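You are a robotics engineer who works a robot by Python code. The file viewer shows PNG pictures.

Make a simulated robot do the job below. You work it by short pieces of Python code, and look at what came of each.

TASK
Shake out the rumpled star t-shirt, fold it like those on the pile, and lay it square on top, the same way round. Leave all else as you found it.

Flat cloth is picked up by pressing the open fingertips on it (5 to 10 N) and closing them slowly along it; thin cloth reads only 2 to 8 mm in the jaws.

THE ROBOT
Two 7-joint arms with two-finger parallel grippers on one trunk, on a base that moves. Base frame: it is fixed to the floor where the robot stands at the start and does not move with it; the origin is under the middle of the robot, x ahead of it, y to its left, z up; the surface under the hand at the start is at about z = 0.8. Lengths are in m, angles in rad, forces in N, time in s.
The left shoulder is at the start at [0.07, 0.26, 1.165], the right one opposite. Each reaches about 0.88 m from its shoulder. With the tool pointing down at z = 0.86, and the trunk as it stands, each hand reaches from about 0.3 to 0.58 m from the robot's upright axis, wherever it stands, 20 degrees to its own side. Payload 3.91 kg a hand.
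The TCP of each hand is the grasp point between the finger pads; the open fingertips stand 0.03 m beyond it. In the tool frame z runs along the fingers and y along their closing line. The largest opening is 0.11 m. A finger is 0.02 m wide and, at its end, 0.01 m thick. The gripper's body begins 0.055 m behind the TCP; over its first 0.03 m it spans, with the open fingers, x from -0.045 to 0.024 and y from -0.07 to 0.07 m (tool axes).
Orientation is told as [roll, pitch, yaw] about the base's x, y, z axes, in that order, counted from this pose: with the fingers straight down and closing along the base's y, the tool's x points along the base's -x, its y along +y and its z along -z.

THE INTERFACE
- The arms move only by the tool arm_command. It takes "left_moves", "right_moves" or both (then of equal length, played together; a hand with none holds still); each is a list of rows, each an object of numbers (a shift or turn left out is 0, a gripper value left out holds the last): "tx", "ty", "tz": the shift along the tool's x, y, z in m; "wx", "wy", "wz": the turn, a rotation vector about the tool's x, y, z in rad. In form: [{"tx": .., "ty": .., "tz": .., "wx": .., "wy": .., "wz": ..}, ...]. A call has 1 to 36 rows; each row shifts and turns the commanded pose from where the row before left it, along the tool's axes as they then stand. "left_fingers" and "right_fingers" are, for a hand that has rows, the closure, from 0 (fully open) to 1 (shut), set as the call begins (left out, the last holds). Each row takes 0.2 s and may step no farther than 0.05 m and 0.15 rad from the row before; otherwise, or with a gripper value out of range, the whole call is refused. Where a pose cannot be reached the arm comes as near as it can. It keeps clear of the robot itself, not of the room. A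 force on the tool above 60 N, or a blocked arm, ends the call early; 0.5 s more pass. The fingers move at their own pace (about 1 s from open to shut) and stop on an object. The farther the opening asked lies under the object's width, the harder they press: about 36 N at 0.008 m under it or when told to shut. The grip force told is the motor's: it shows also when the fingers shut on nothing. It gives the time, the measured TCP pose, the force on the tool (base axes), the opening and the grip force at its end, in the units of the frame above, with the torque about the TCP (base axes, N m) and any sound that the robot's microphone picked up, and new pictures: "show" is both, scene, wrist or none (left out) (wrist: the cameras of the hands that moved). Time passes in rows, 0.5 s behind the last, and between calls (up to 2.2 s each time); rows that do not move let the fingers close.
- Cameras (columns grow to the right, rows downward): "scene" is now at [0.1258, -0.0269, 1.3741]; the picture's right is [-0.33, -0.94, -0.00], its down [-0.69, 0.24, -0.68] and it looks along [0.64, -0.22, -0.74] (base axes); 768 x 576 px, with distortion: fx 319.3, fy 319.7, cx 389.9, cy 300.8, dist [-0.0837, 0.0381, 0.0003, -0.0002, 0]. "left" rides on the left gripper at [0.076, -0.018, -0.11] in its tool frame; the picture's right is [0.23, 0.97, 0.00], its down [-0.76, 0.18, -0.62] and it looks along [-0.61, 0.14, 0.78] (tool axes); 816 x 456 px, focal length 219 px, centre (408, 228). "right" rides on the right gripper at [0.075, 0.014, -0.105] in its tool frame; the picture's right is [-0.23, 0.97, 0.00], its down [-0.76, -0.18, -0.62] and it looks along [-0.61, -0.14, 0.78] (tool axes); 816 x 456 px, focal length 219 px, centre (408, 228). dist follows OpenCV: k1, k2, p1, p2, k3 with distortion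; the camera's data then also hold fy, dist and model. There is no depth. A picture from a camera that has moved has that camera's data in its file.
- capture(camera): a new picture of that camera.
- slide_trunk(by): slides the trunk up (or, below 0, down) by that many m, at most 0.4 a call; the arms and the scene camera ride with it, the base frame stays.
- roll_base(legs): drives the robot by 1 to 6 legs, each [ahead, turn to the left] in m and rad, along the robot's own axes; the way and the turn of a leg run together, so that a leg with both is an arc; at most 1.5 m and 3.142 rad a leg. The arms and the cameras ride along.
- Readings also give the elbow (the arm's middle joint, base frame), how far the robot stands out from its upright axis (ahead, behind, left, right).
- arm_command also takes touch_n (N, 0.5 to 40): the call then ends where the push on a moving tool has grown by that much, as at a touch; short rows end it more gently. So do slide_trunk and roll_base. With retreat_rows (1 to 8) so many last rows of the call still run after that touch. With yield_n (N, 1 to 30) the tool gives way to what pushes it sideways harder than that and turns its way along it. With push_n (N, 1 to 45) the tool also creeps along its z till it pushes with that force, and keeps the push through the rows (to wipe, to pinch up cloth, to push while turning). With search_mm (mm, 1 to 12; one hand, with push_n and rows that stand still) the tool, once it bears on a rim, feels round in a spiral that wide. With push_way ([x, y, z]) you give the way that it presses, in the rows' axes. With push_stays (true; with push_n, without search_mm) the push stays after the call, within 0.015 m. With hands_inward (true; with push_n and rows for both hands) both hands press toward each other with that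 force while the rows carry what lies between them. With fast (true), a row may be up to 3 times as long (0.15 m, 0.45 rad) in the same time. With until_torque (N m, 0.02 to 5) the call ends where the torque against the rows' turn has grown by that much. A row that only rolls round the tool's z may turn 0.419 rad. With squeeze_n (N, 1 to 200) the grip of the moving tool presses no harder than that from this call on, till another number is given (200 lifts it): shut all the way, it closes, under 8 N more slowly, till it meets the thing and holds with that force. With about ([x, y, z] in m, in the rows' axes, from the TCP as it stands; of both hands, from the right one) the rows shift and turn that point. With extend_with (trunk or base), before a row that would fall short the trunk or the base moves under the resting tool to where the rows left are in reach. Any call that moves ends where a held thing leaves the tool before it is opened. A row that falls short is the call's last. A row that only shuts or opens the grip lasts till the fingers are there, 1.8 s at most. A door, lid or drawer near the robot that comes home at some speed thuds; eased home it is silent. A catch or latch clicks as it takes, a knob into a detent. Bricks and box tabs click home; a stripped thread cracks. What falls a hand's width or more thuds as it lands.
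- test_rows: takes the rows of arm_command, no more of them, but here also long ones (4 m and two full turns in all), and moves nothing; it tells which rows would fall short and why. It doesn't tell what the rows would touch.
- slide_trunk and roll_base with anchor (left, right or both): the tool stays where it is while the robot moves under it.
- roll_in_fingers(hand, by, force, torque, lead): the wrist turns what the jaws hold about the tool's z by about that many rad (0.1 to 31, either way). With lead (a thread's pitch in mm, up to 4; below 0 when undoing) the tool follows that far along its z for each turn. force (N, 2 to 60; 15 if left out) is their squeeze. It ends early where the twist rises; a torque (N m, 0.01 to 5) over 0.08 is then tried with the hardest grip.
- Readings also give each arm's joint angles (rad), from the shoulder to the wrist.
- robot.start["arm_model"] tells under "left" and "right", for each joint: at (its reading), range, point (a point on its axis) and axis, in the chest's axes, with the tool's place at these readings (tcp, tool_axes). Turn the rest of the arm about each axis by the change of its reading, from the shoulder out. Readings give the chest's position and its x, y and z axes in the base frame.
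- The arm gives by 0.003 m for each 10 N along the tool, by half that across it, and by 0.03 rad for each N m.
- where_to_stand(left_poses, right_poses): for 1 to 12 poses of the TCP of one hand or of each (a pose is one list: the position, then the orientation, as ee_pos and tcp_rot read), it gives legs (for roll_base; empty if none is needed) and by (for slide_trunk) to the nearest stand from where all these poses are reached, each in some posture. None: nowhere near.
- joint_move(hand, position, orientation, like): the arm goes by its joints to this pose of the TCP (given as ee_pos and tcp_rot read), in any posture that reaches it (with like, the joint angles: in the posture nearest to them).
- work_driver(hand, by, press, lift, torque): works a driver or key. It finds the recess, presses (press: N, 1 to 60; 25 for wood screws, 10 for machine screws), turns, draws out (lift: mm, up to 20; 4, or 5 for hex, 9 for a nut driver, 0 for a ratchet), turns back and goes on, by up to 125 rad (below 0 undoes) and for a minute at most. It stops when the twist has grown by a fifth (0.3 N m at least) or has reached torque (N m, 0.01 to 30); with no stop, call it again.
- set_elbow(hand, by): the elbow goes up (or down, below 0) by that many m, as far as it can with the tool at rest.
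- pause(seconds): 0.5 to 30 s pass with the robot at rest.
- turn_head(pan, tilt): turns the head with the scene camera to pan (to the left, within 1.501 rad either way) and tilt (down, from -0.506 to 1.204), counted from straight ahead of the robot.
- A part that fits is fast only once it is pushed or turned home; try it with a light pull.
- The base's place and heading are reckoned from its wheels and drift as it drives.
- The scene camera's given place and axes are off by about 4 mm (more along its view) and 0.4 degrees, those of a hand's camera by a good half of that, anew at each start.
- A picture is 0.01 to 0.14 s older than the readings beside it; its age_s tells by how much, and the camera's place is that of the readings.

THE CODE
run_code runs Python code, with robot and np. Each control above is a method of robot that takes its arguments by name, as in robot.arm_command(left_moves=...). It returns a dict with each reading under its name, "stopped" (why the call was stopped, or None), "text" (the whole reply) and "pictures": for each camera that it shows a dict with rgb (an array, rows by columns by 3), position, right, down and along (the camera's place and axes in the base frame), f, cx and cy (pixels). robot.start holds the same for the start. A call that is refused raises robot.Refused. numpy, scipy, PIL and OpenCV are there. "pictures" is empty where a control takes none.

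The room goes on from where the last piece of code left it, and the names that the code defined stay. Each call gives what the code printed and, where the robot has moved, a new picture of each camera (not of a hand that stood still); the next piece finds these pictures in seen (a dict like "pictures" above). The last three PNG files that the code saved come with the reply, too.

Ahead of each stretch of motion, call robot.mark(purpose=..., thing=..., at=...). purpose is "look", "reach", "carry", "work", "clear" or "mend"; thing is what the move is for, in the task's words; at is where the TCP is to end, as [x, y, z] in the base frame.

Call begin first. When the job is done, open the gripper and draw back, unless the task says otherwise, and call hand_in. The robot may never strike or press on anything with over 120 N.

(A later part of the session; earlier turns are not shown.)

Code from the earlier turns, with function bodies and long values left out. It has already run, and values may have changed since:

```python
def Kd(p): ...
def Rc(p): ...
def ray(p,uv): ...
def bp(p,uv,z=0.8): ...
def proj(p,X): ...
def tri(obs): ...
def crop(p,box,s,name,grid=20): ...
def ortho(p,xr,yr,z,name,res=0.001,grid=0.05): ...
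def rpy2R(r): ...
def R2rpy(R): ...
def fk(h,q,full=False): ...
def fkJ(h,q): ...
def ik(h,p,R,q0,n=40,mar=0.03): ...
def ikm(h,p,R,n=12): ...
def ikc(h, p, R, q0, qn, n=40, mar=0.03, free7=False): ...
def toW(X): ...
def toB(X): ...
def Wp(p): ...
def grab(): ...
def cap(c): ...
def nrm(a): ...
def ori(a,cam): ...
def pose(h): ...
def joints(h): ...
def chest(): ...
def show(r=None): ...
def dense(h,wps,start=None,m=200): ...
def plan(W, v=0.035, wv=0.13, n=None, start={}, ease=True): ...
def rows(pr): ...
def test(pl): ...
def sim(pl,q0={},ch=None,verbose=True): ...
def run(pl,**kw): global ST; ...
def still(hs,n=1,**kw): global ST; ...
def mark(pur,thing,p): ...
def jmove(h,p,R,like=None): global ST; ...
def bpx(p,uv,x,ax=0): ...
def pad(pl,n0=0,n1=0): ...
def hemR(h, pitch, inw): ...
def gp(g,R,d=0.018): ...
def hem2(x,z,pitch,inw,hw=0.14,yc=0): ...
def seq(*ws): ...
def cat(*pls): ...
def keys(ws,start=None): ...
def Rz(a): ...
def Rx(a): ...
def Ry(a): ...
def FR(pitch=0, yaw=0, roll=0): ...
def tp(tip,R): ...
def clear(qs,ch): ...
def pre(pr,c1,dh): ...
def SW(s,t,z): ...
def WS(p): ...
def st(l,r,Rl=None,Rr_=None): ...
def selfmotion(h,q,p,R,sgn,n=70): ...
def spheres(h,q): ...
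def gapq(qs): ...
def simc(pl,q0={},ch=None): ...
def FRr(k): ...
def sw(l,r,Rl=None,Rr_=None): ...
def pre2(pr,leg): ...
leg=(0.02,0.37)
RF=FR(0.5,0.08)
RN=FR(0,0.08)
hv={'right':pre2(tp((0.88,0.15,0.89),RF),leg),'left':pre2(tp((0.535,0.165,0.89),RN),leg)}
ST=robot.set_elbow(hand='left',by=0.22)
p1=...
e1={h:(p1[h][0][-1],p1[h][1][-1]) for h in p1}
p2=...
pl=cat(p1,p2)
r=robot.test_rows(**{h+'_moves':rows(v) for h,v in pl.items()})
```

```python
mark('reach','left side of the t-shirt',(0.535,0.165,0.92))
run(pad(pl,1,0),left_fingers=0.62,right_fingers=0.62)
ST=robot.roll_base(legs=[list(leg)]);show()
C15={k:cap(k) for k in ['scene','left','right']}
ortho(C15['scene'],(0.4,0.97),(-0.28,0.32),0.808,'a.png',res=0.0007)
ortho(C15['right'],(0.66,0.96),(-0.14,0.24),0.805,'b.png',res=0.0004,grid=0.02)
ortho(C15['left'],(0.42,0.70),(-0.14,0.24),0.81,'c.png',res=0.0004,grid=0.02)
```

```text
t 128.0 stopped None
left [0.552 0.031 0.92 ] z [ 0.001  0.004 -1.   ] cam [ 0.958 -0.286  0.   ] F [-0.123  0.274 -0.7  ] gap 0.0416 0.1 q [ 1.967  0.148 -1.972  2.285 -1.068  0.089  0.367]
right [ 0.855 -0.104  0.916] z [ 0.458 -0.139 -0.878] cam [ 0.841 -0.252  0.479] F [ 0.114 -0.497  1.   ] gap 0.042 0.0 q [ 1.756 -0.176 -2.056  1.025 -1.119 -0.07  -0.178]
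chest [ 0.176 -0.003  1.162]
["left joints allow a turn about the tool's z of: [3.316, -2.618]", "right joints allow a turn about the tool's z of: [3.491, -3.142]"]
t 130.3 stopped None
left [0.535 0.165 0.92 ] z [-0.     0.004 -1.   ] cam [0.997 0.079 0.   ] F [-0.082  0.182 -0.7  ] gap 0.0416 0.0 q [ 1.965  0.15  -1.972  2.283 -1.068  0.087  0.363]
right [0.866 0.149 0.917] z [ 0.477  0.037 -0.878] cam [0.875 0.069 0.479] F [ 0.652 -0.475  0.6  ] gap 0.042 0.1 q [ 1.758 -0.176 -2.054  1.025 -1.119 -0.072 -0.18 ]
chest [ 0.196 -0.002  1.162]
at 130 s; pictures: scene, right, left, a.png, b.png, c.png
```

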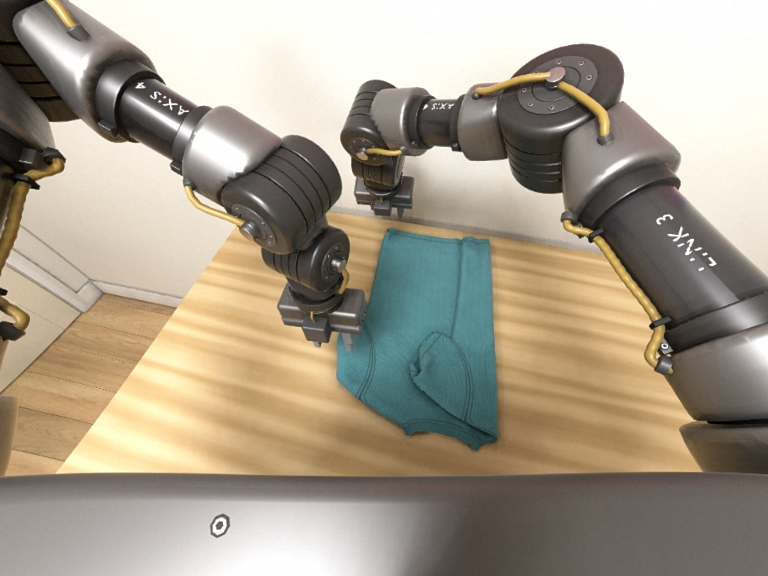

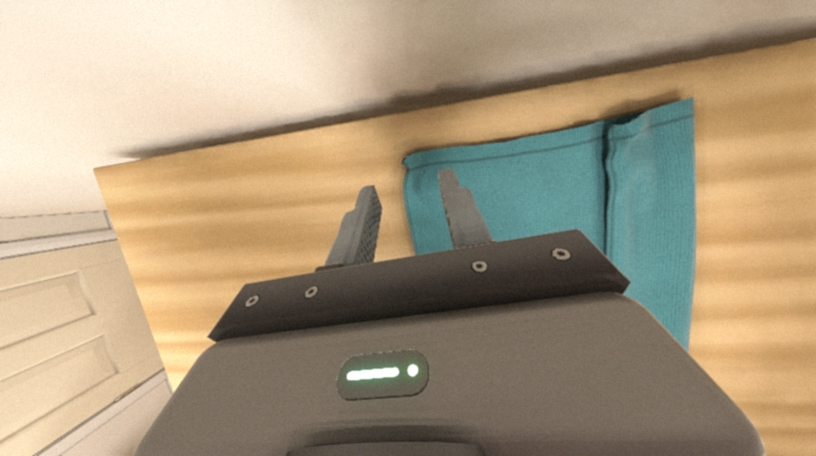

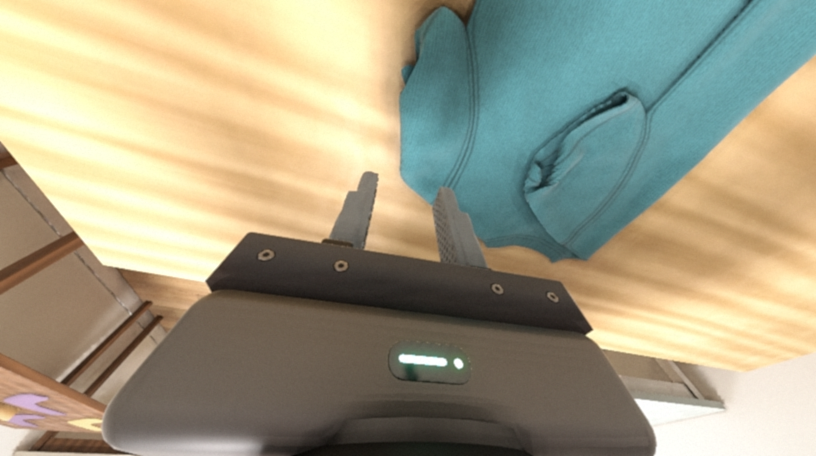

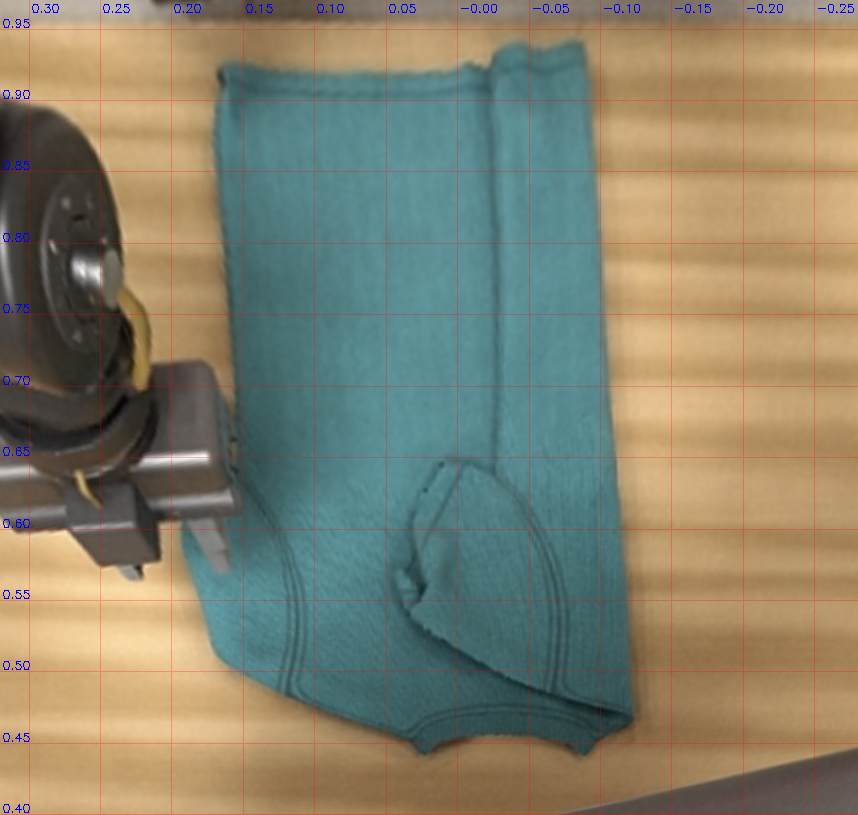

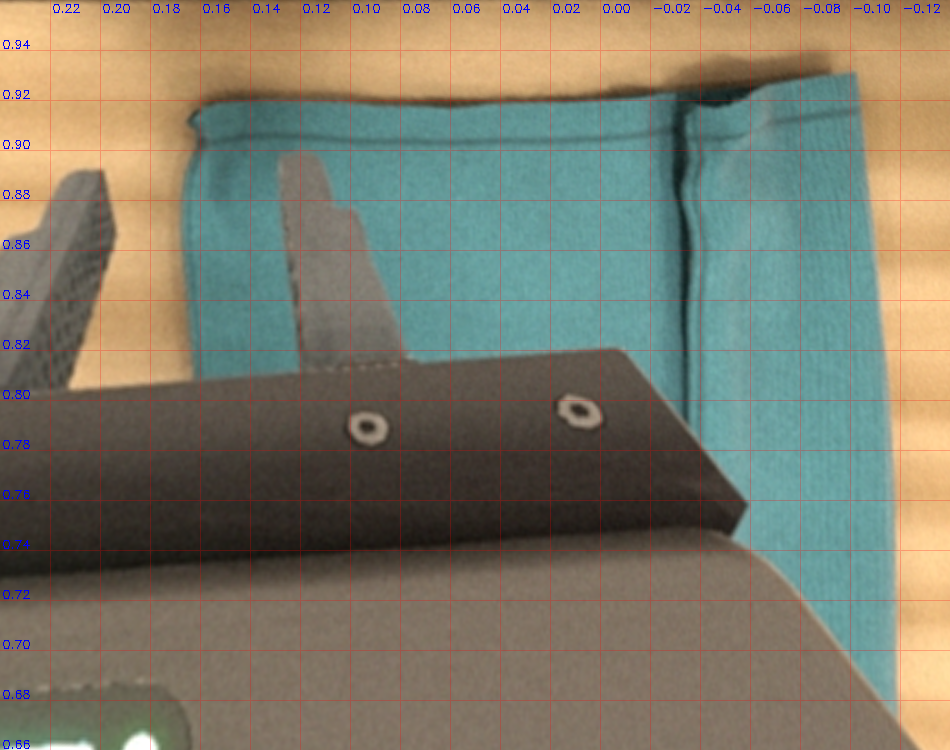

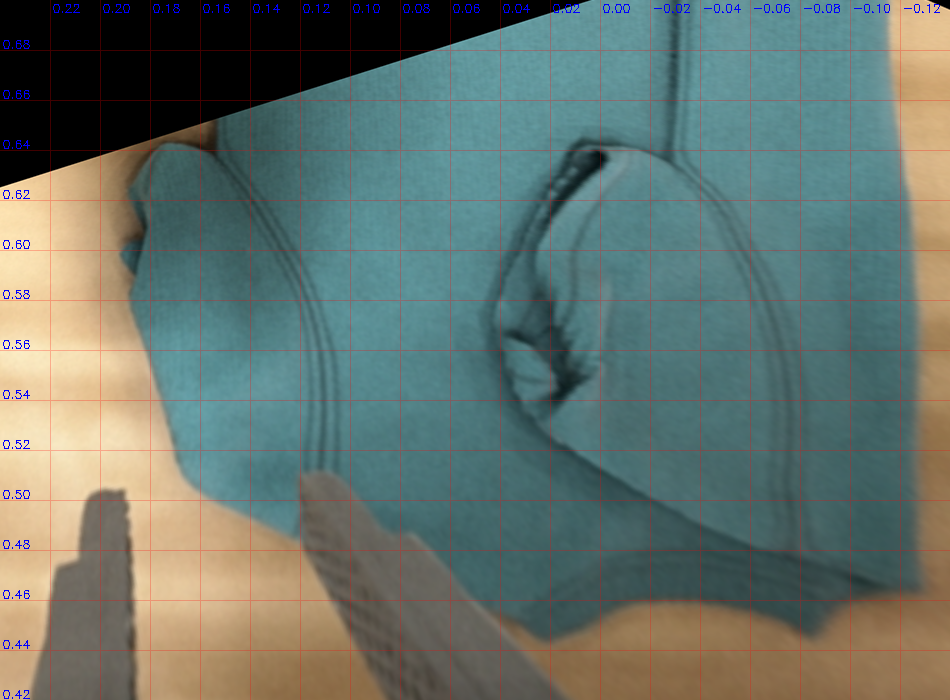

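```python
RF=FR(0.5,0.07);RN=FR(0,0.07)
pl=plan(seq({'right':tp((0.898,0.158,0.84),RF),'left':tp((0.527,0.167,0.84),RN)},{'right':tp((0.898,0.158,0.8125),RF),'left':tp((0.527,0.167,0.8125),RN)}),v=0.018);q=simc(pl);print(q)
r=robot.test_rows(**{h+'_moves':rows(v) for h,v in pl.items()});print(r['text'],len(pl['left'][0]))
if 'every row' in r['text']:
    mark('reach','left side of the t-shirt',pl['left'][0][-1])
    run(pl)
```

```text
err 0.0 gap [0.09 0.1  0.1  0.11 0.11 0.11 0.11]
{'left': array([ 1.738,  0.137, -2.021,  2.237, -1.13 , -0.123,  0.313]), 'right': array([ 1.462, -0.204, -1.726,  0.676, -1.139, -0.391, -0.577])}
every row is in reach 7
t 132.0 stopped None
left [0.527 0.167 0.842] z [-0.002  0.003 -1.   ] cam [ 0.997  0.071 -0.002] F [-0.214  0.233 -0.7  ] gap 0.0416 0.1 q [ 1.778  0.113 -2.079  2.234 -1.065 -0.117  0.316]
right [0.883 0.157 0.839] z [ 0.476  0.029 -0.879] cam [0.877 0.061 0.477] F [ 0.073 -0.406  0.8  ] gap 0.042 0.0 q [ 1.566 -0.251 -2.089  0.745 -1.035 -0.103 -0.328]
chest [ 0.196 -0.002  1.162]
["left joints allow a turn about the tool's z of: [3.316, -2.618]", "right joints allow a turn about the tool's z of: [5.934, -2.967]"]
at 132 s; pictures: scene, right, left
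```

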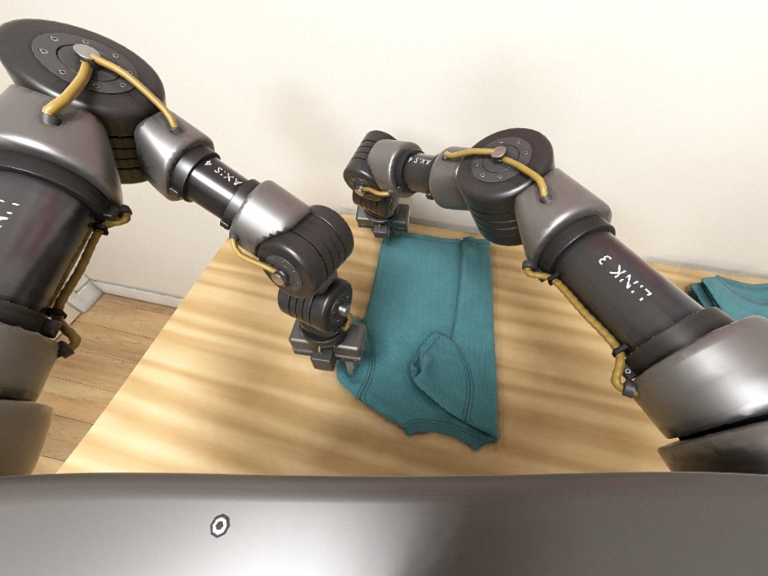

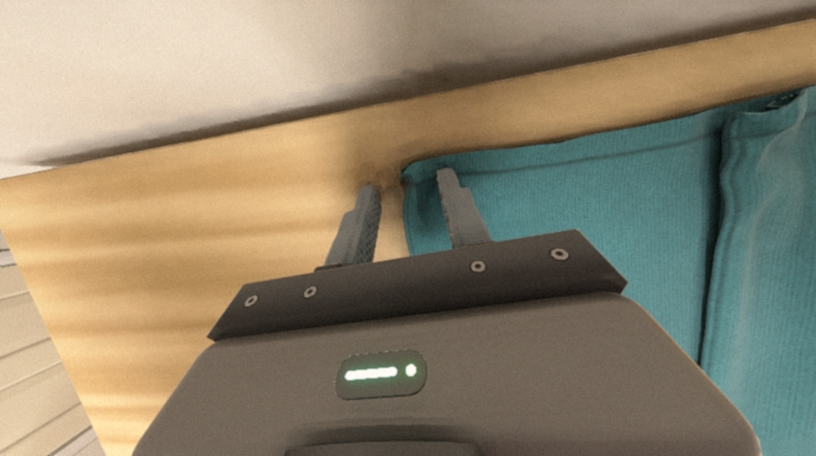

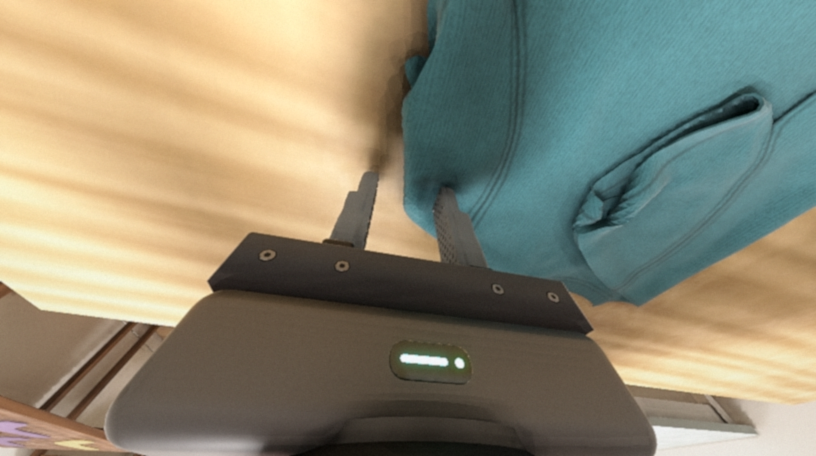

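```python
still(['left','right'],6,push_n=6)
pL,RL_=pose('left');pR,RR=pose('right')
fz=[np.array(ST[h+'_contact_force'])[2] for h in ['left','right']]
if min(fz)<3: still(['left','right'],3,push_n=6);pL,RL_=pose('left');pR,RR=pose('right')
pl=pad(plan({'left':[(pL+Rz(0.07)@[0,-0.014,0],RL_)],'right':[(pR+Rz(0.07)@[0,-0.014,0],RR)]},n=4,ease=False),0,3)
run(pl,push_n=6,left_fingers=1.0,right_fingers=1.0,squeeze_n=25)
```

```text
t 133.8 stopped None
left [0.527 0.167 0.833] z [ 0.002 -0.002 -1.   ] cam [0.997 0.071 0.002] F [0.352 0.925 6.1  ] gap 0.0414 0.0 q [ 1.754  0.115 -2.089  2.225 -1.061 -0.145  0.305]
right [0.887 0.157 0.833] z [ 0.476  0.029 -0.879] cam [0.877 0.061 0.477] F [ 0.205 -0.456  2.9  ] gap 0.042 0.1 q [ 1.548 -0.264 -2.103  0.702 -1.021 -0.089 -0.349]
chest [ 0.195 -0.002  1.162]
["left joints allow a turn about the tool's z of: [3.316, -2.618]", "right joints allow a turn about the tool's z of: [5.934, -2.967]"]
t 134.8 stopped None
left [0.526 0.167 0.833] z [ 0.004 -0.002 -1.   ] cam [0.997 0.071 0.004] F [0.667 0.957 5.3  ] gap 0.0414 0.0 q [ 1.754  0.115 -2.089  2.227 -1.061 -0.147  0.305]
right [0.887 0.157 0.833] z [ 0.476  0.029 -0.879] cam [0.877 0.063 0.477] F [-0.99  -1.212  5.4  ] gap 0.042 0.2 q [ 1.545 -0.271 -2.107  0.688 -1.021 -0.084 -0.356]
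chest [ 0.195 -0.002  1.162]
["left joints allow a turn about the tool's z of: [3.316, -2.618]", "right joints allow a turn about the tool's z of: [5.934, -2.967]"]
t 137.0 stopped None
left [0.527 0.152 0.834] z [ 0.005  0.    -1.   ] cam [0.997 0.071 0.005] F [0.028 0.67  4.7  ] gap 0.0034 23.1 q [ 1.751  0.075 -2.073  2.208 -1.07  -0.138  0.332]
right [0.889 0.143 0.833] z [ 0.482  0.034 -0.876] cam [0.874 0.058 0.483] F [ 0.907 -0.799  7.1  ] gap 0.0027 22.3 q [ 1.56  -0.208 -2.086  0.794 -1.014 -0.133 -0.326]
chest [ 0.195 -0.002  1.162]
["left joints allow a turn about the tool's z of: [3.316, -2.618]", "right joints allow a turn about the tool's z of: [5.934, -2.967]"]
at 137 s; pictures: scene, right, left
```

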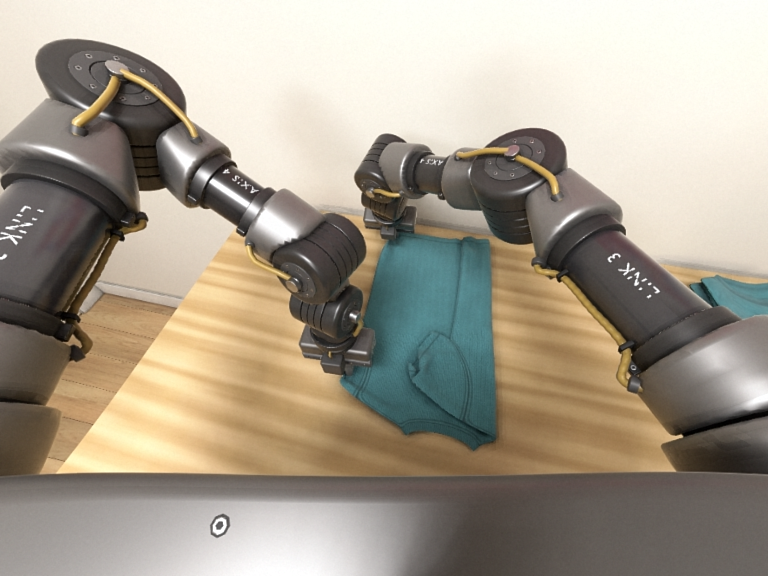

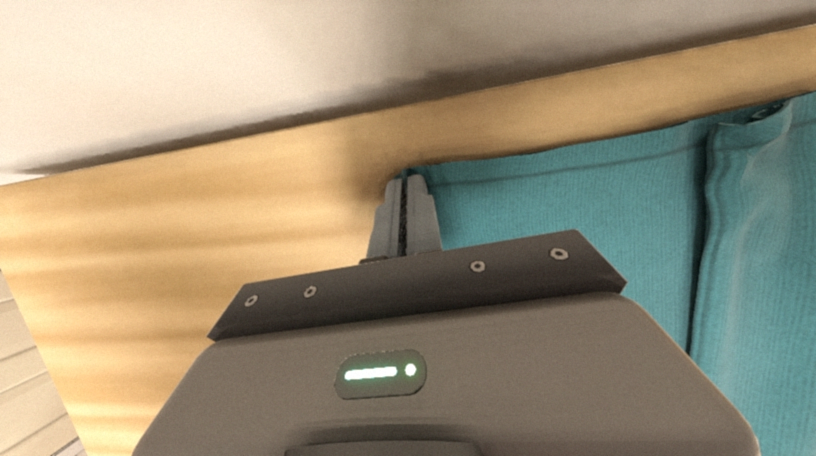

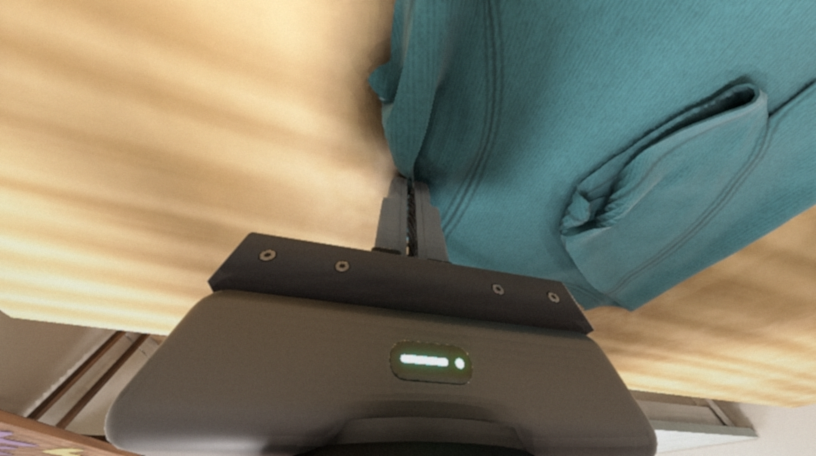

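```python
def FRl(k): return FR(0.15*k,0.07,-0.2*k)
def sw2(l,r,k): return {'left':tp(l,FRl(k)),'right':tp(r,RF)}
pl=plan(seq(sw2((0.528,0.132,0.845),(0.903,0.128,0.836),0.1),sw2((0.53,0.08,0.868),(0.902,0.096,0.845),.5),sw2((0.532,0.037,0.855),(0.901,0.073,0.836),.8),sw2((0.534,0.013,0.832),(0.90,0.057,0.821),1)),v=0.016)
simc(pl)
r=robot.test_rows(**{h+'_moves':rows(v) for h,v in pl.items()});print(r['text'],len(pl['left'][0]))
if 'every row' in r['text']:
    mark('work','fold the left side of the t-shirt in',pl['left'][0][-1])
    run(pl,squeeze_n=200)
    C16={k:cap(k) for k in ['scene','left','right']}
    ortho(C16['scene'],(0.4,0.97),(-0.28,0.32),0.81,'a.png',res=0.0007)
    ortho(C16['right'],(0.66,0.96),(-0.16,0.2),0.81,'b.png',res=0.0004,grid=0.02)
    ortho(C16['left'],(0.42,0.70),(-0.16,0.2),0.81,'c.png',res=0.0004,grid=0.02)
```

```text
err 0.0 gap [0.11 0.12 0.12 0.12 0.12 0.12 0.12 0.12 0.12 0.12 0.12 0.13 0.13 0.13]
every row is in reach 14
t 140.2 stopped None
left [0.53  0.019 0.859] z [ 0.161 -0.189 -0.969] cam [0.985 0.098 0.144] F [-0.557 -0.469 -0.9  ] gap 0.0029 35.9 q [ 1.758 -0.168 -1.939  2.155 -1.038 -0.29   0.552]
right [0.887 0.057 0.845] z [ 0.475  0.032 -0.879] cam [0.877 0.059 0.476] F [ 0.255 -0.324  0.8  ] gap 0.0025 36.0 q [ 1.634  0.068 -2.033  1.21  -1.038 -0.265 -0.25 ]
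chest [ 0.196 -0.002  1.162]
["left joints allow a turn about the tool's z of: [3.491, -2.443]", "right joints allow a turn about the tool's z of: [6.283, -2.967]"]
at 140 s; pictures: scene, right, left, a.png, b.png, c.png
```

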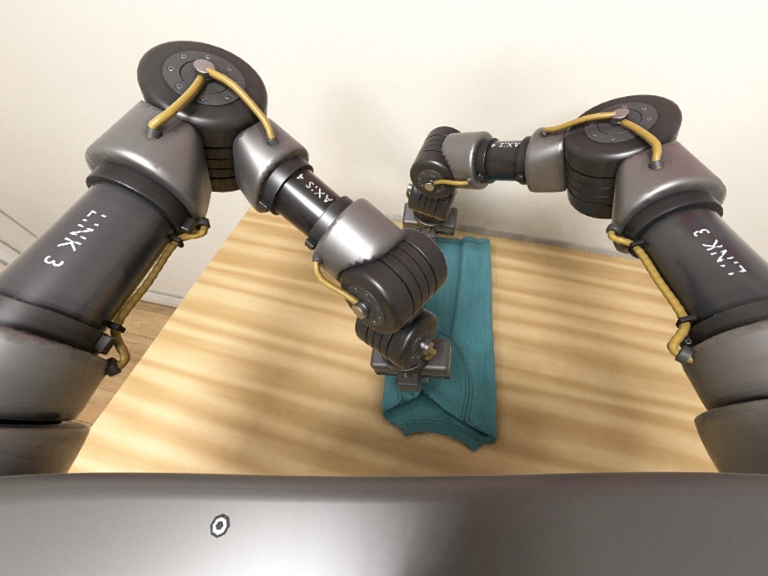

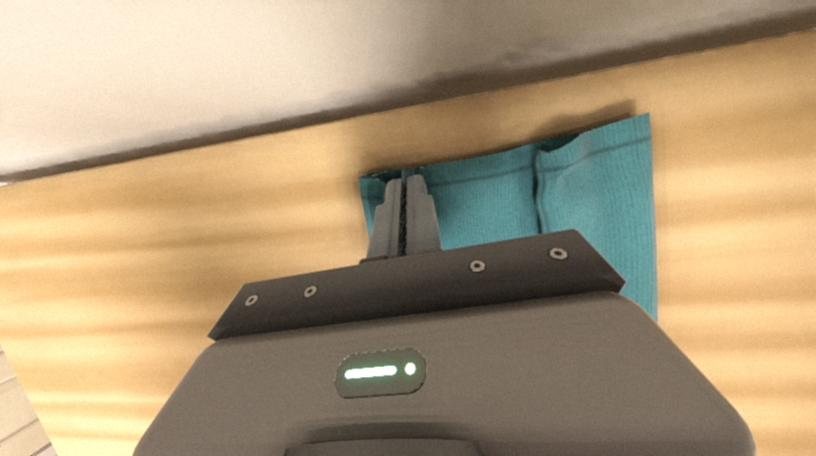

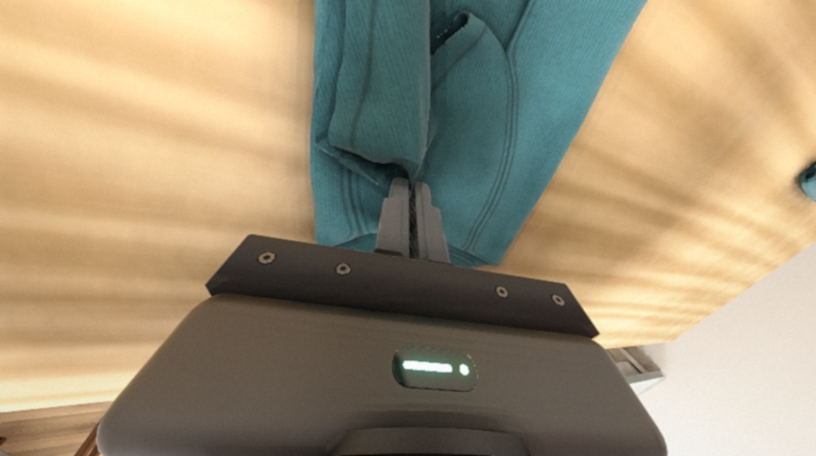

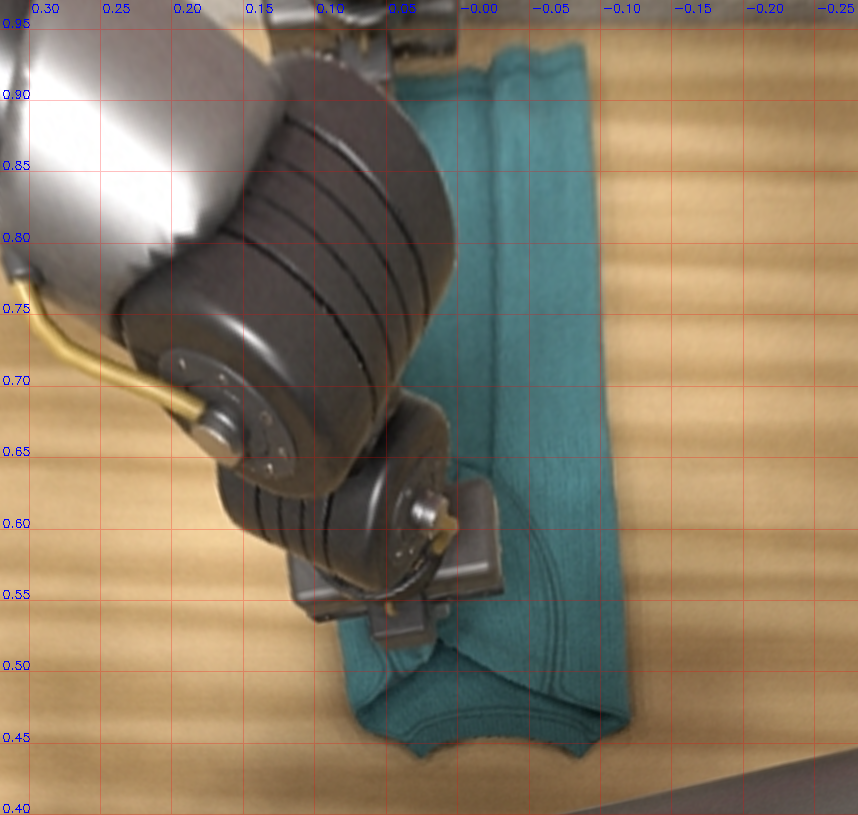

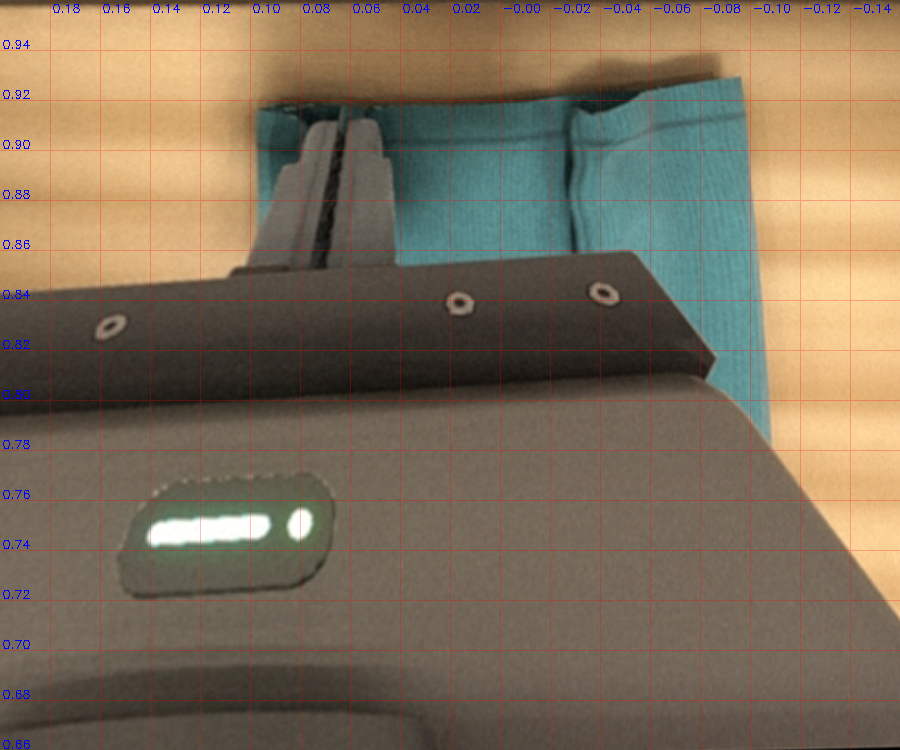

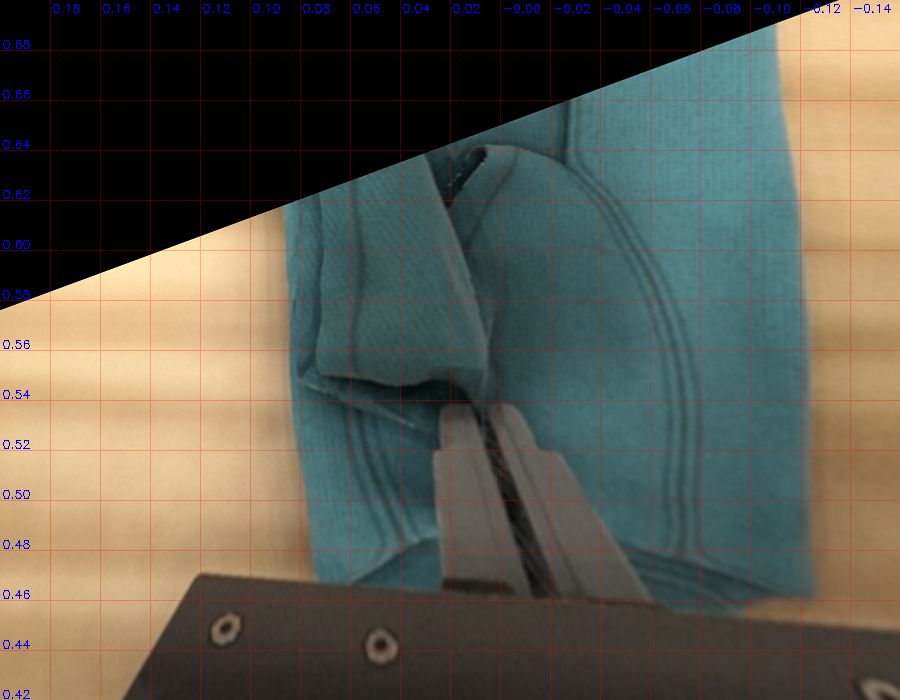

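```python
pl=plan(seq(sw2((0.529,-0.018,0.829),(0.901,0.038,0.82),1.2)),v=0.01,ease=False)
simc(pl)
r=robot.test_rows(**{h+'_moves':rows(v) for h,v in pl.items()});print(r['text'],len(pl['left'][0]))
if 'every row' in r['text']:
    mark('work','fold the left side of the t-shirt in',pl['left'][0][-1])
    run(pl)
    C16={k:cap(k) for k in ['scene','left','right']}
    ortho(C16['scene'],(0.4,0.97),(-0.28,0.32),0.81,'a.png',res=0.0007)
    ortho(C16['right'],(0.66,0.96),(-0.16,0.2),0.81,'b.png',res=0.0004,grid=0.02)
    ortho(C16['left'],(0.42,0.70),(-0.16,0.2),0.81,'c.png',res=0.0004,grid=0.02)
```

```text
err 0.0 gap [0.13 0.13 0.13 0.14 0.14]
every row is in reach 5
t 141.5 stopped None
left [ 0.523 -0.012  0.858] z [ 0.19  -0.219 -0.957] cam [0.98  0.108 0.17 ] F [-0.324 -0.255 -1.   ] gap 0.0029 35.9 q [ 1.747 -0.244 -1.923  2.133 -1.051 -0.339  0.614]
right [0.887 0.036 0.847] z [ 0.475  0.036 -0.879] cam [0.877 0.067 0.476] F [-0.101 -0.264  1.   ] gap 0.0025 35.7 q [ 1.644  0.127 -2.033  1.281 -1.03  -0.284 -0.255]
chest [ 0.196 -0.002  1.162]
["left joints allow a turn about the tool's z of: [3.665, -2.443]", "right joints allow a turn about the tool's z of: [3.665, -2.967]"]
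at 142 s; pictures: scene, right, left, a.png, b.png, c.png
```

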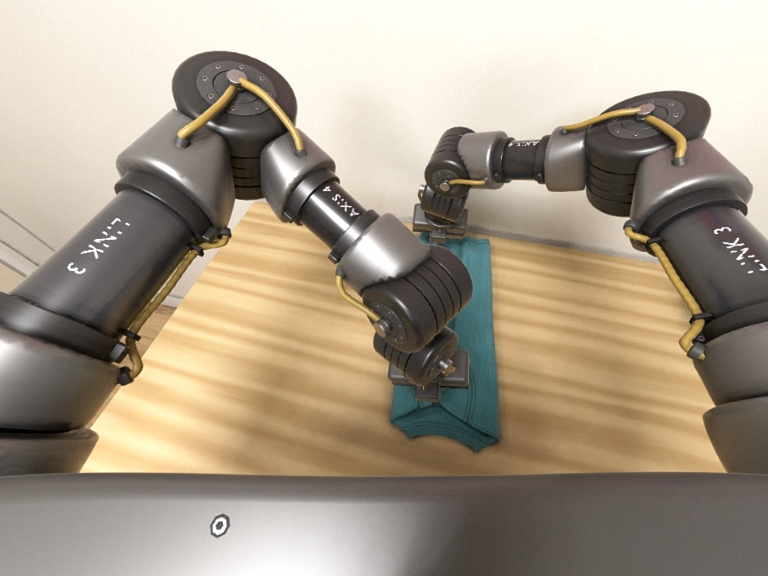

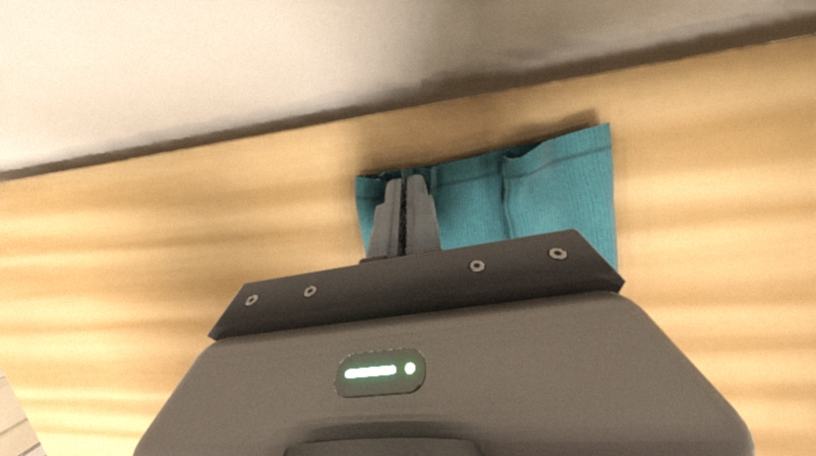

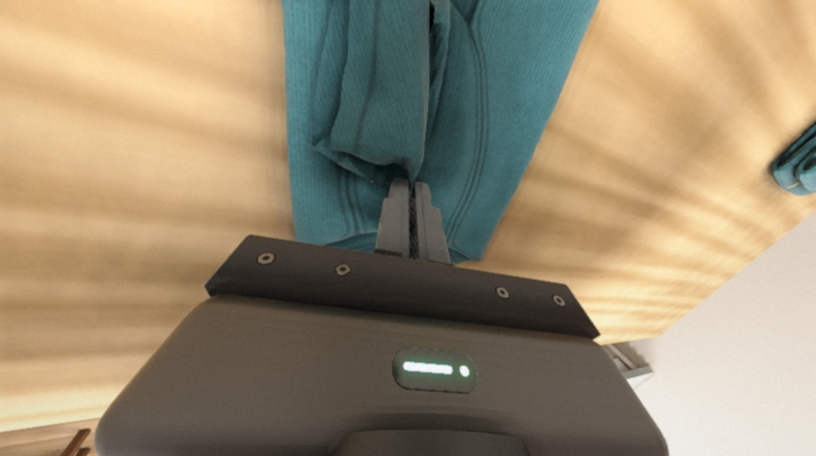

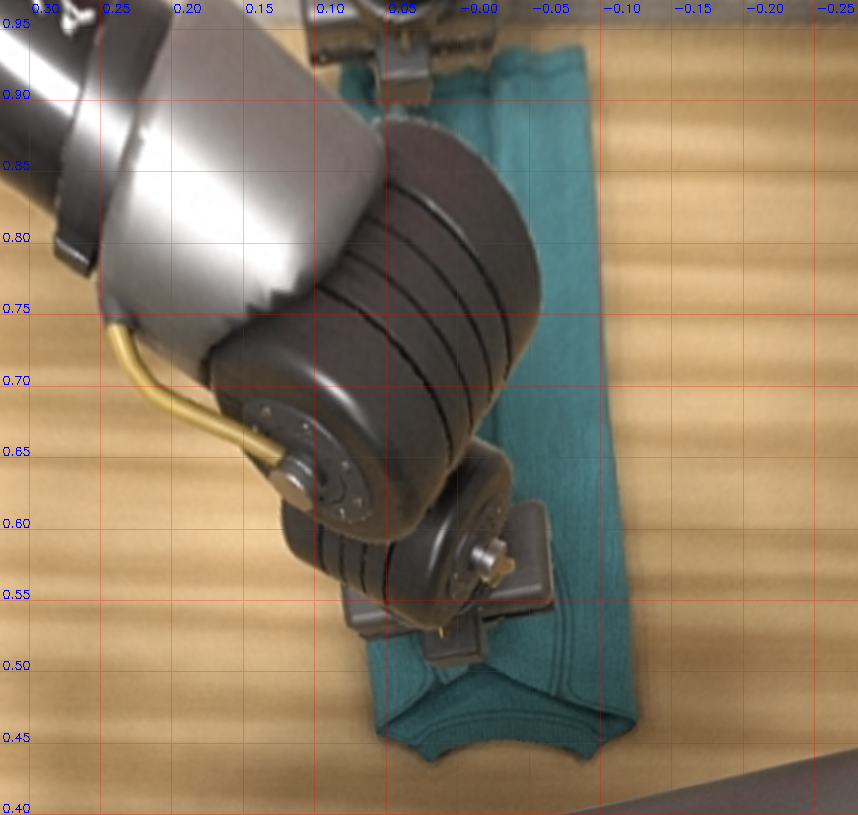

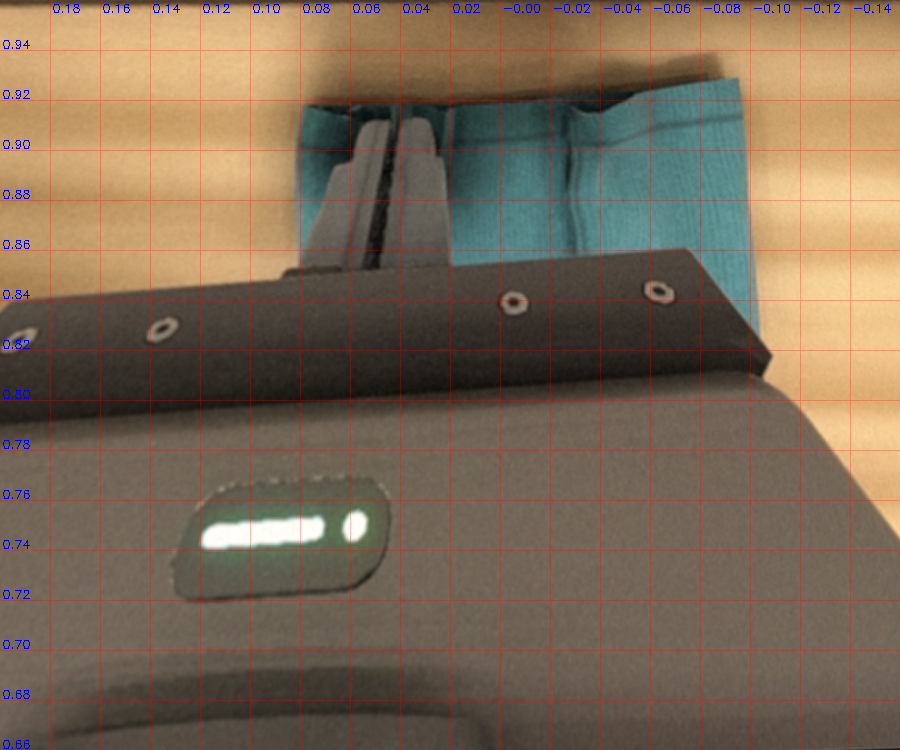

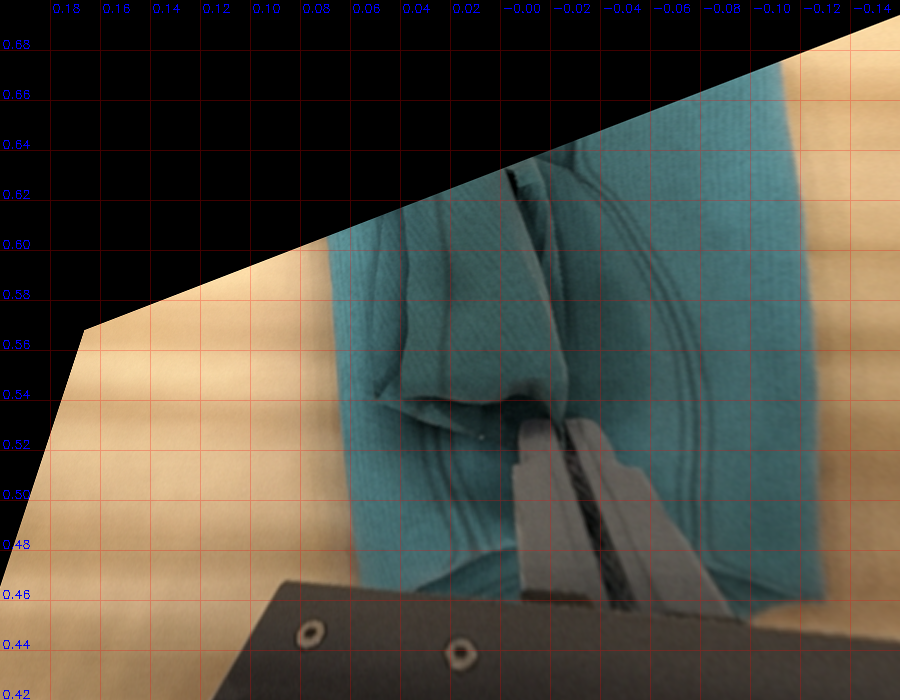

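```python
def SR(h,pitch=0,inw=0.25,yaw=0.07):
    sg=1 if h=='left' else -1
    return Rz(yaw)@Ry(-pitch)@Rx(-sg*inw)@ori([0,0,-1],[0,sg,0])
p1=plan(seq(sw2((0.529,-0.028,0.831),(0.901,0.015,0.821),1.2),sw2((0.529,-0.035,0.84),(0.901,-0.005,0.826),1.2)),v=0.012,ease=False)
e1={h:(p1[h][0][-1],p1[h][1][-1]) for h in p1}
p2=plan(seq(sw2((0.535,-0.02,0.88),(0.87,-0.04,0.875),1.0),
    {'left':tp((0.555,0.04,0.905),FR(0.05,0.07)),'right':tp((0.72,-0.17,0.93),FR(0.25,-0.7))},
    {'left':tp((0.56,0.07,0.905),FR(0.0,0.07)),'right':tp((0.60,-0.19,0.92),SR('right',0,0.35,0.22))}),v=0.038,start=e1)
pl=pad(cat(p1,p2),1,0);simc(pl)
r=robot.test_rows(**{h+'_moves':rows(v) for h,v in pl.items()});print(r['text'],len(pl['left'][0]))
if 'every row' in r['text']:
    mark('clear','left side of the t-shirt',pl['left'][0][-1])
    run(pl,left_fingers=0.66,right_fingers=0.58)
    C17={k:cap(k) for k in ['scene','left','right']}
    ortho(C17['scene'],(0.4,0.97),(-0.28,0.32),0.81,'a.png',res=0.0007)
    ortho(C17['left'],(0.42,0.72),(-0.16,0.12),0.815,'b.png',res=0.0003,grid=0.02)
    crop(C17['right'],(200,60,620,280),3,'c.png')
```

```text
err 0.0 gap [0.14 0.14 0.14 0.14 0.14 0.14 0.13 0.11 0.1  0.1  0.1  0.1  0.11 0.11 0.12 0.13 0.14 0.15 0.16 0.17 0.18 0.18]
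every row is in reach 22
t 146.7 stopped None
left [0.56  0.07  0.935] z [ 0.004  0.    -1.   ] cam [0.997 0.076 0.004] F [-0.173  0.141 -0.6  ] gap 0.0369 0.0 q [ 1.941 -0.065 -1.841  2.053 -1.143  0.192  0.393]
right [ 0.601 -0.199  0.947] z [-0.072  0.332 -0.94 ] cam [ 0.204 -0.918 -0.34 ] F [-0.875  0.484  0.4  ] gap 0.0458 0.0 q [ 2.059  1.087 -2.063  2.477 -1.021  0.164  1.393]
chest [ 0.196 -0.002  1.161]
["left joints allow a turn about the tool's z of: [3.491, -2.618]", "right joints allow a turn about the tool's z of: [1.571, -4.363]"]
at 147 s; pictures: scene, right, left, a.png, b.png, c.png
```

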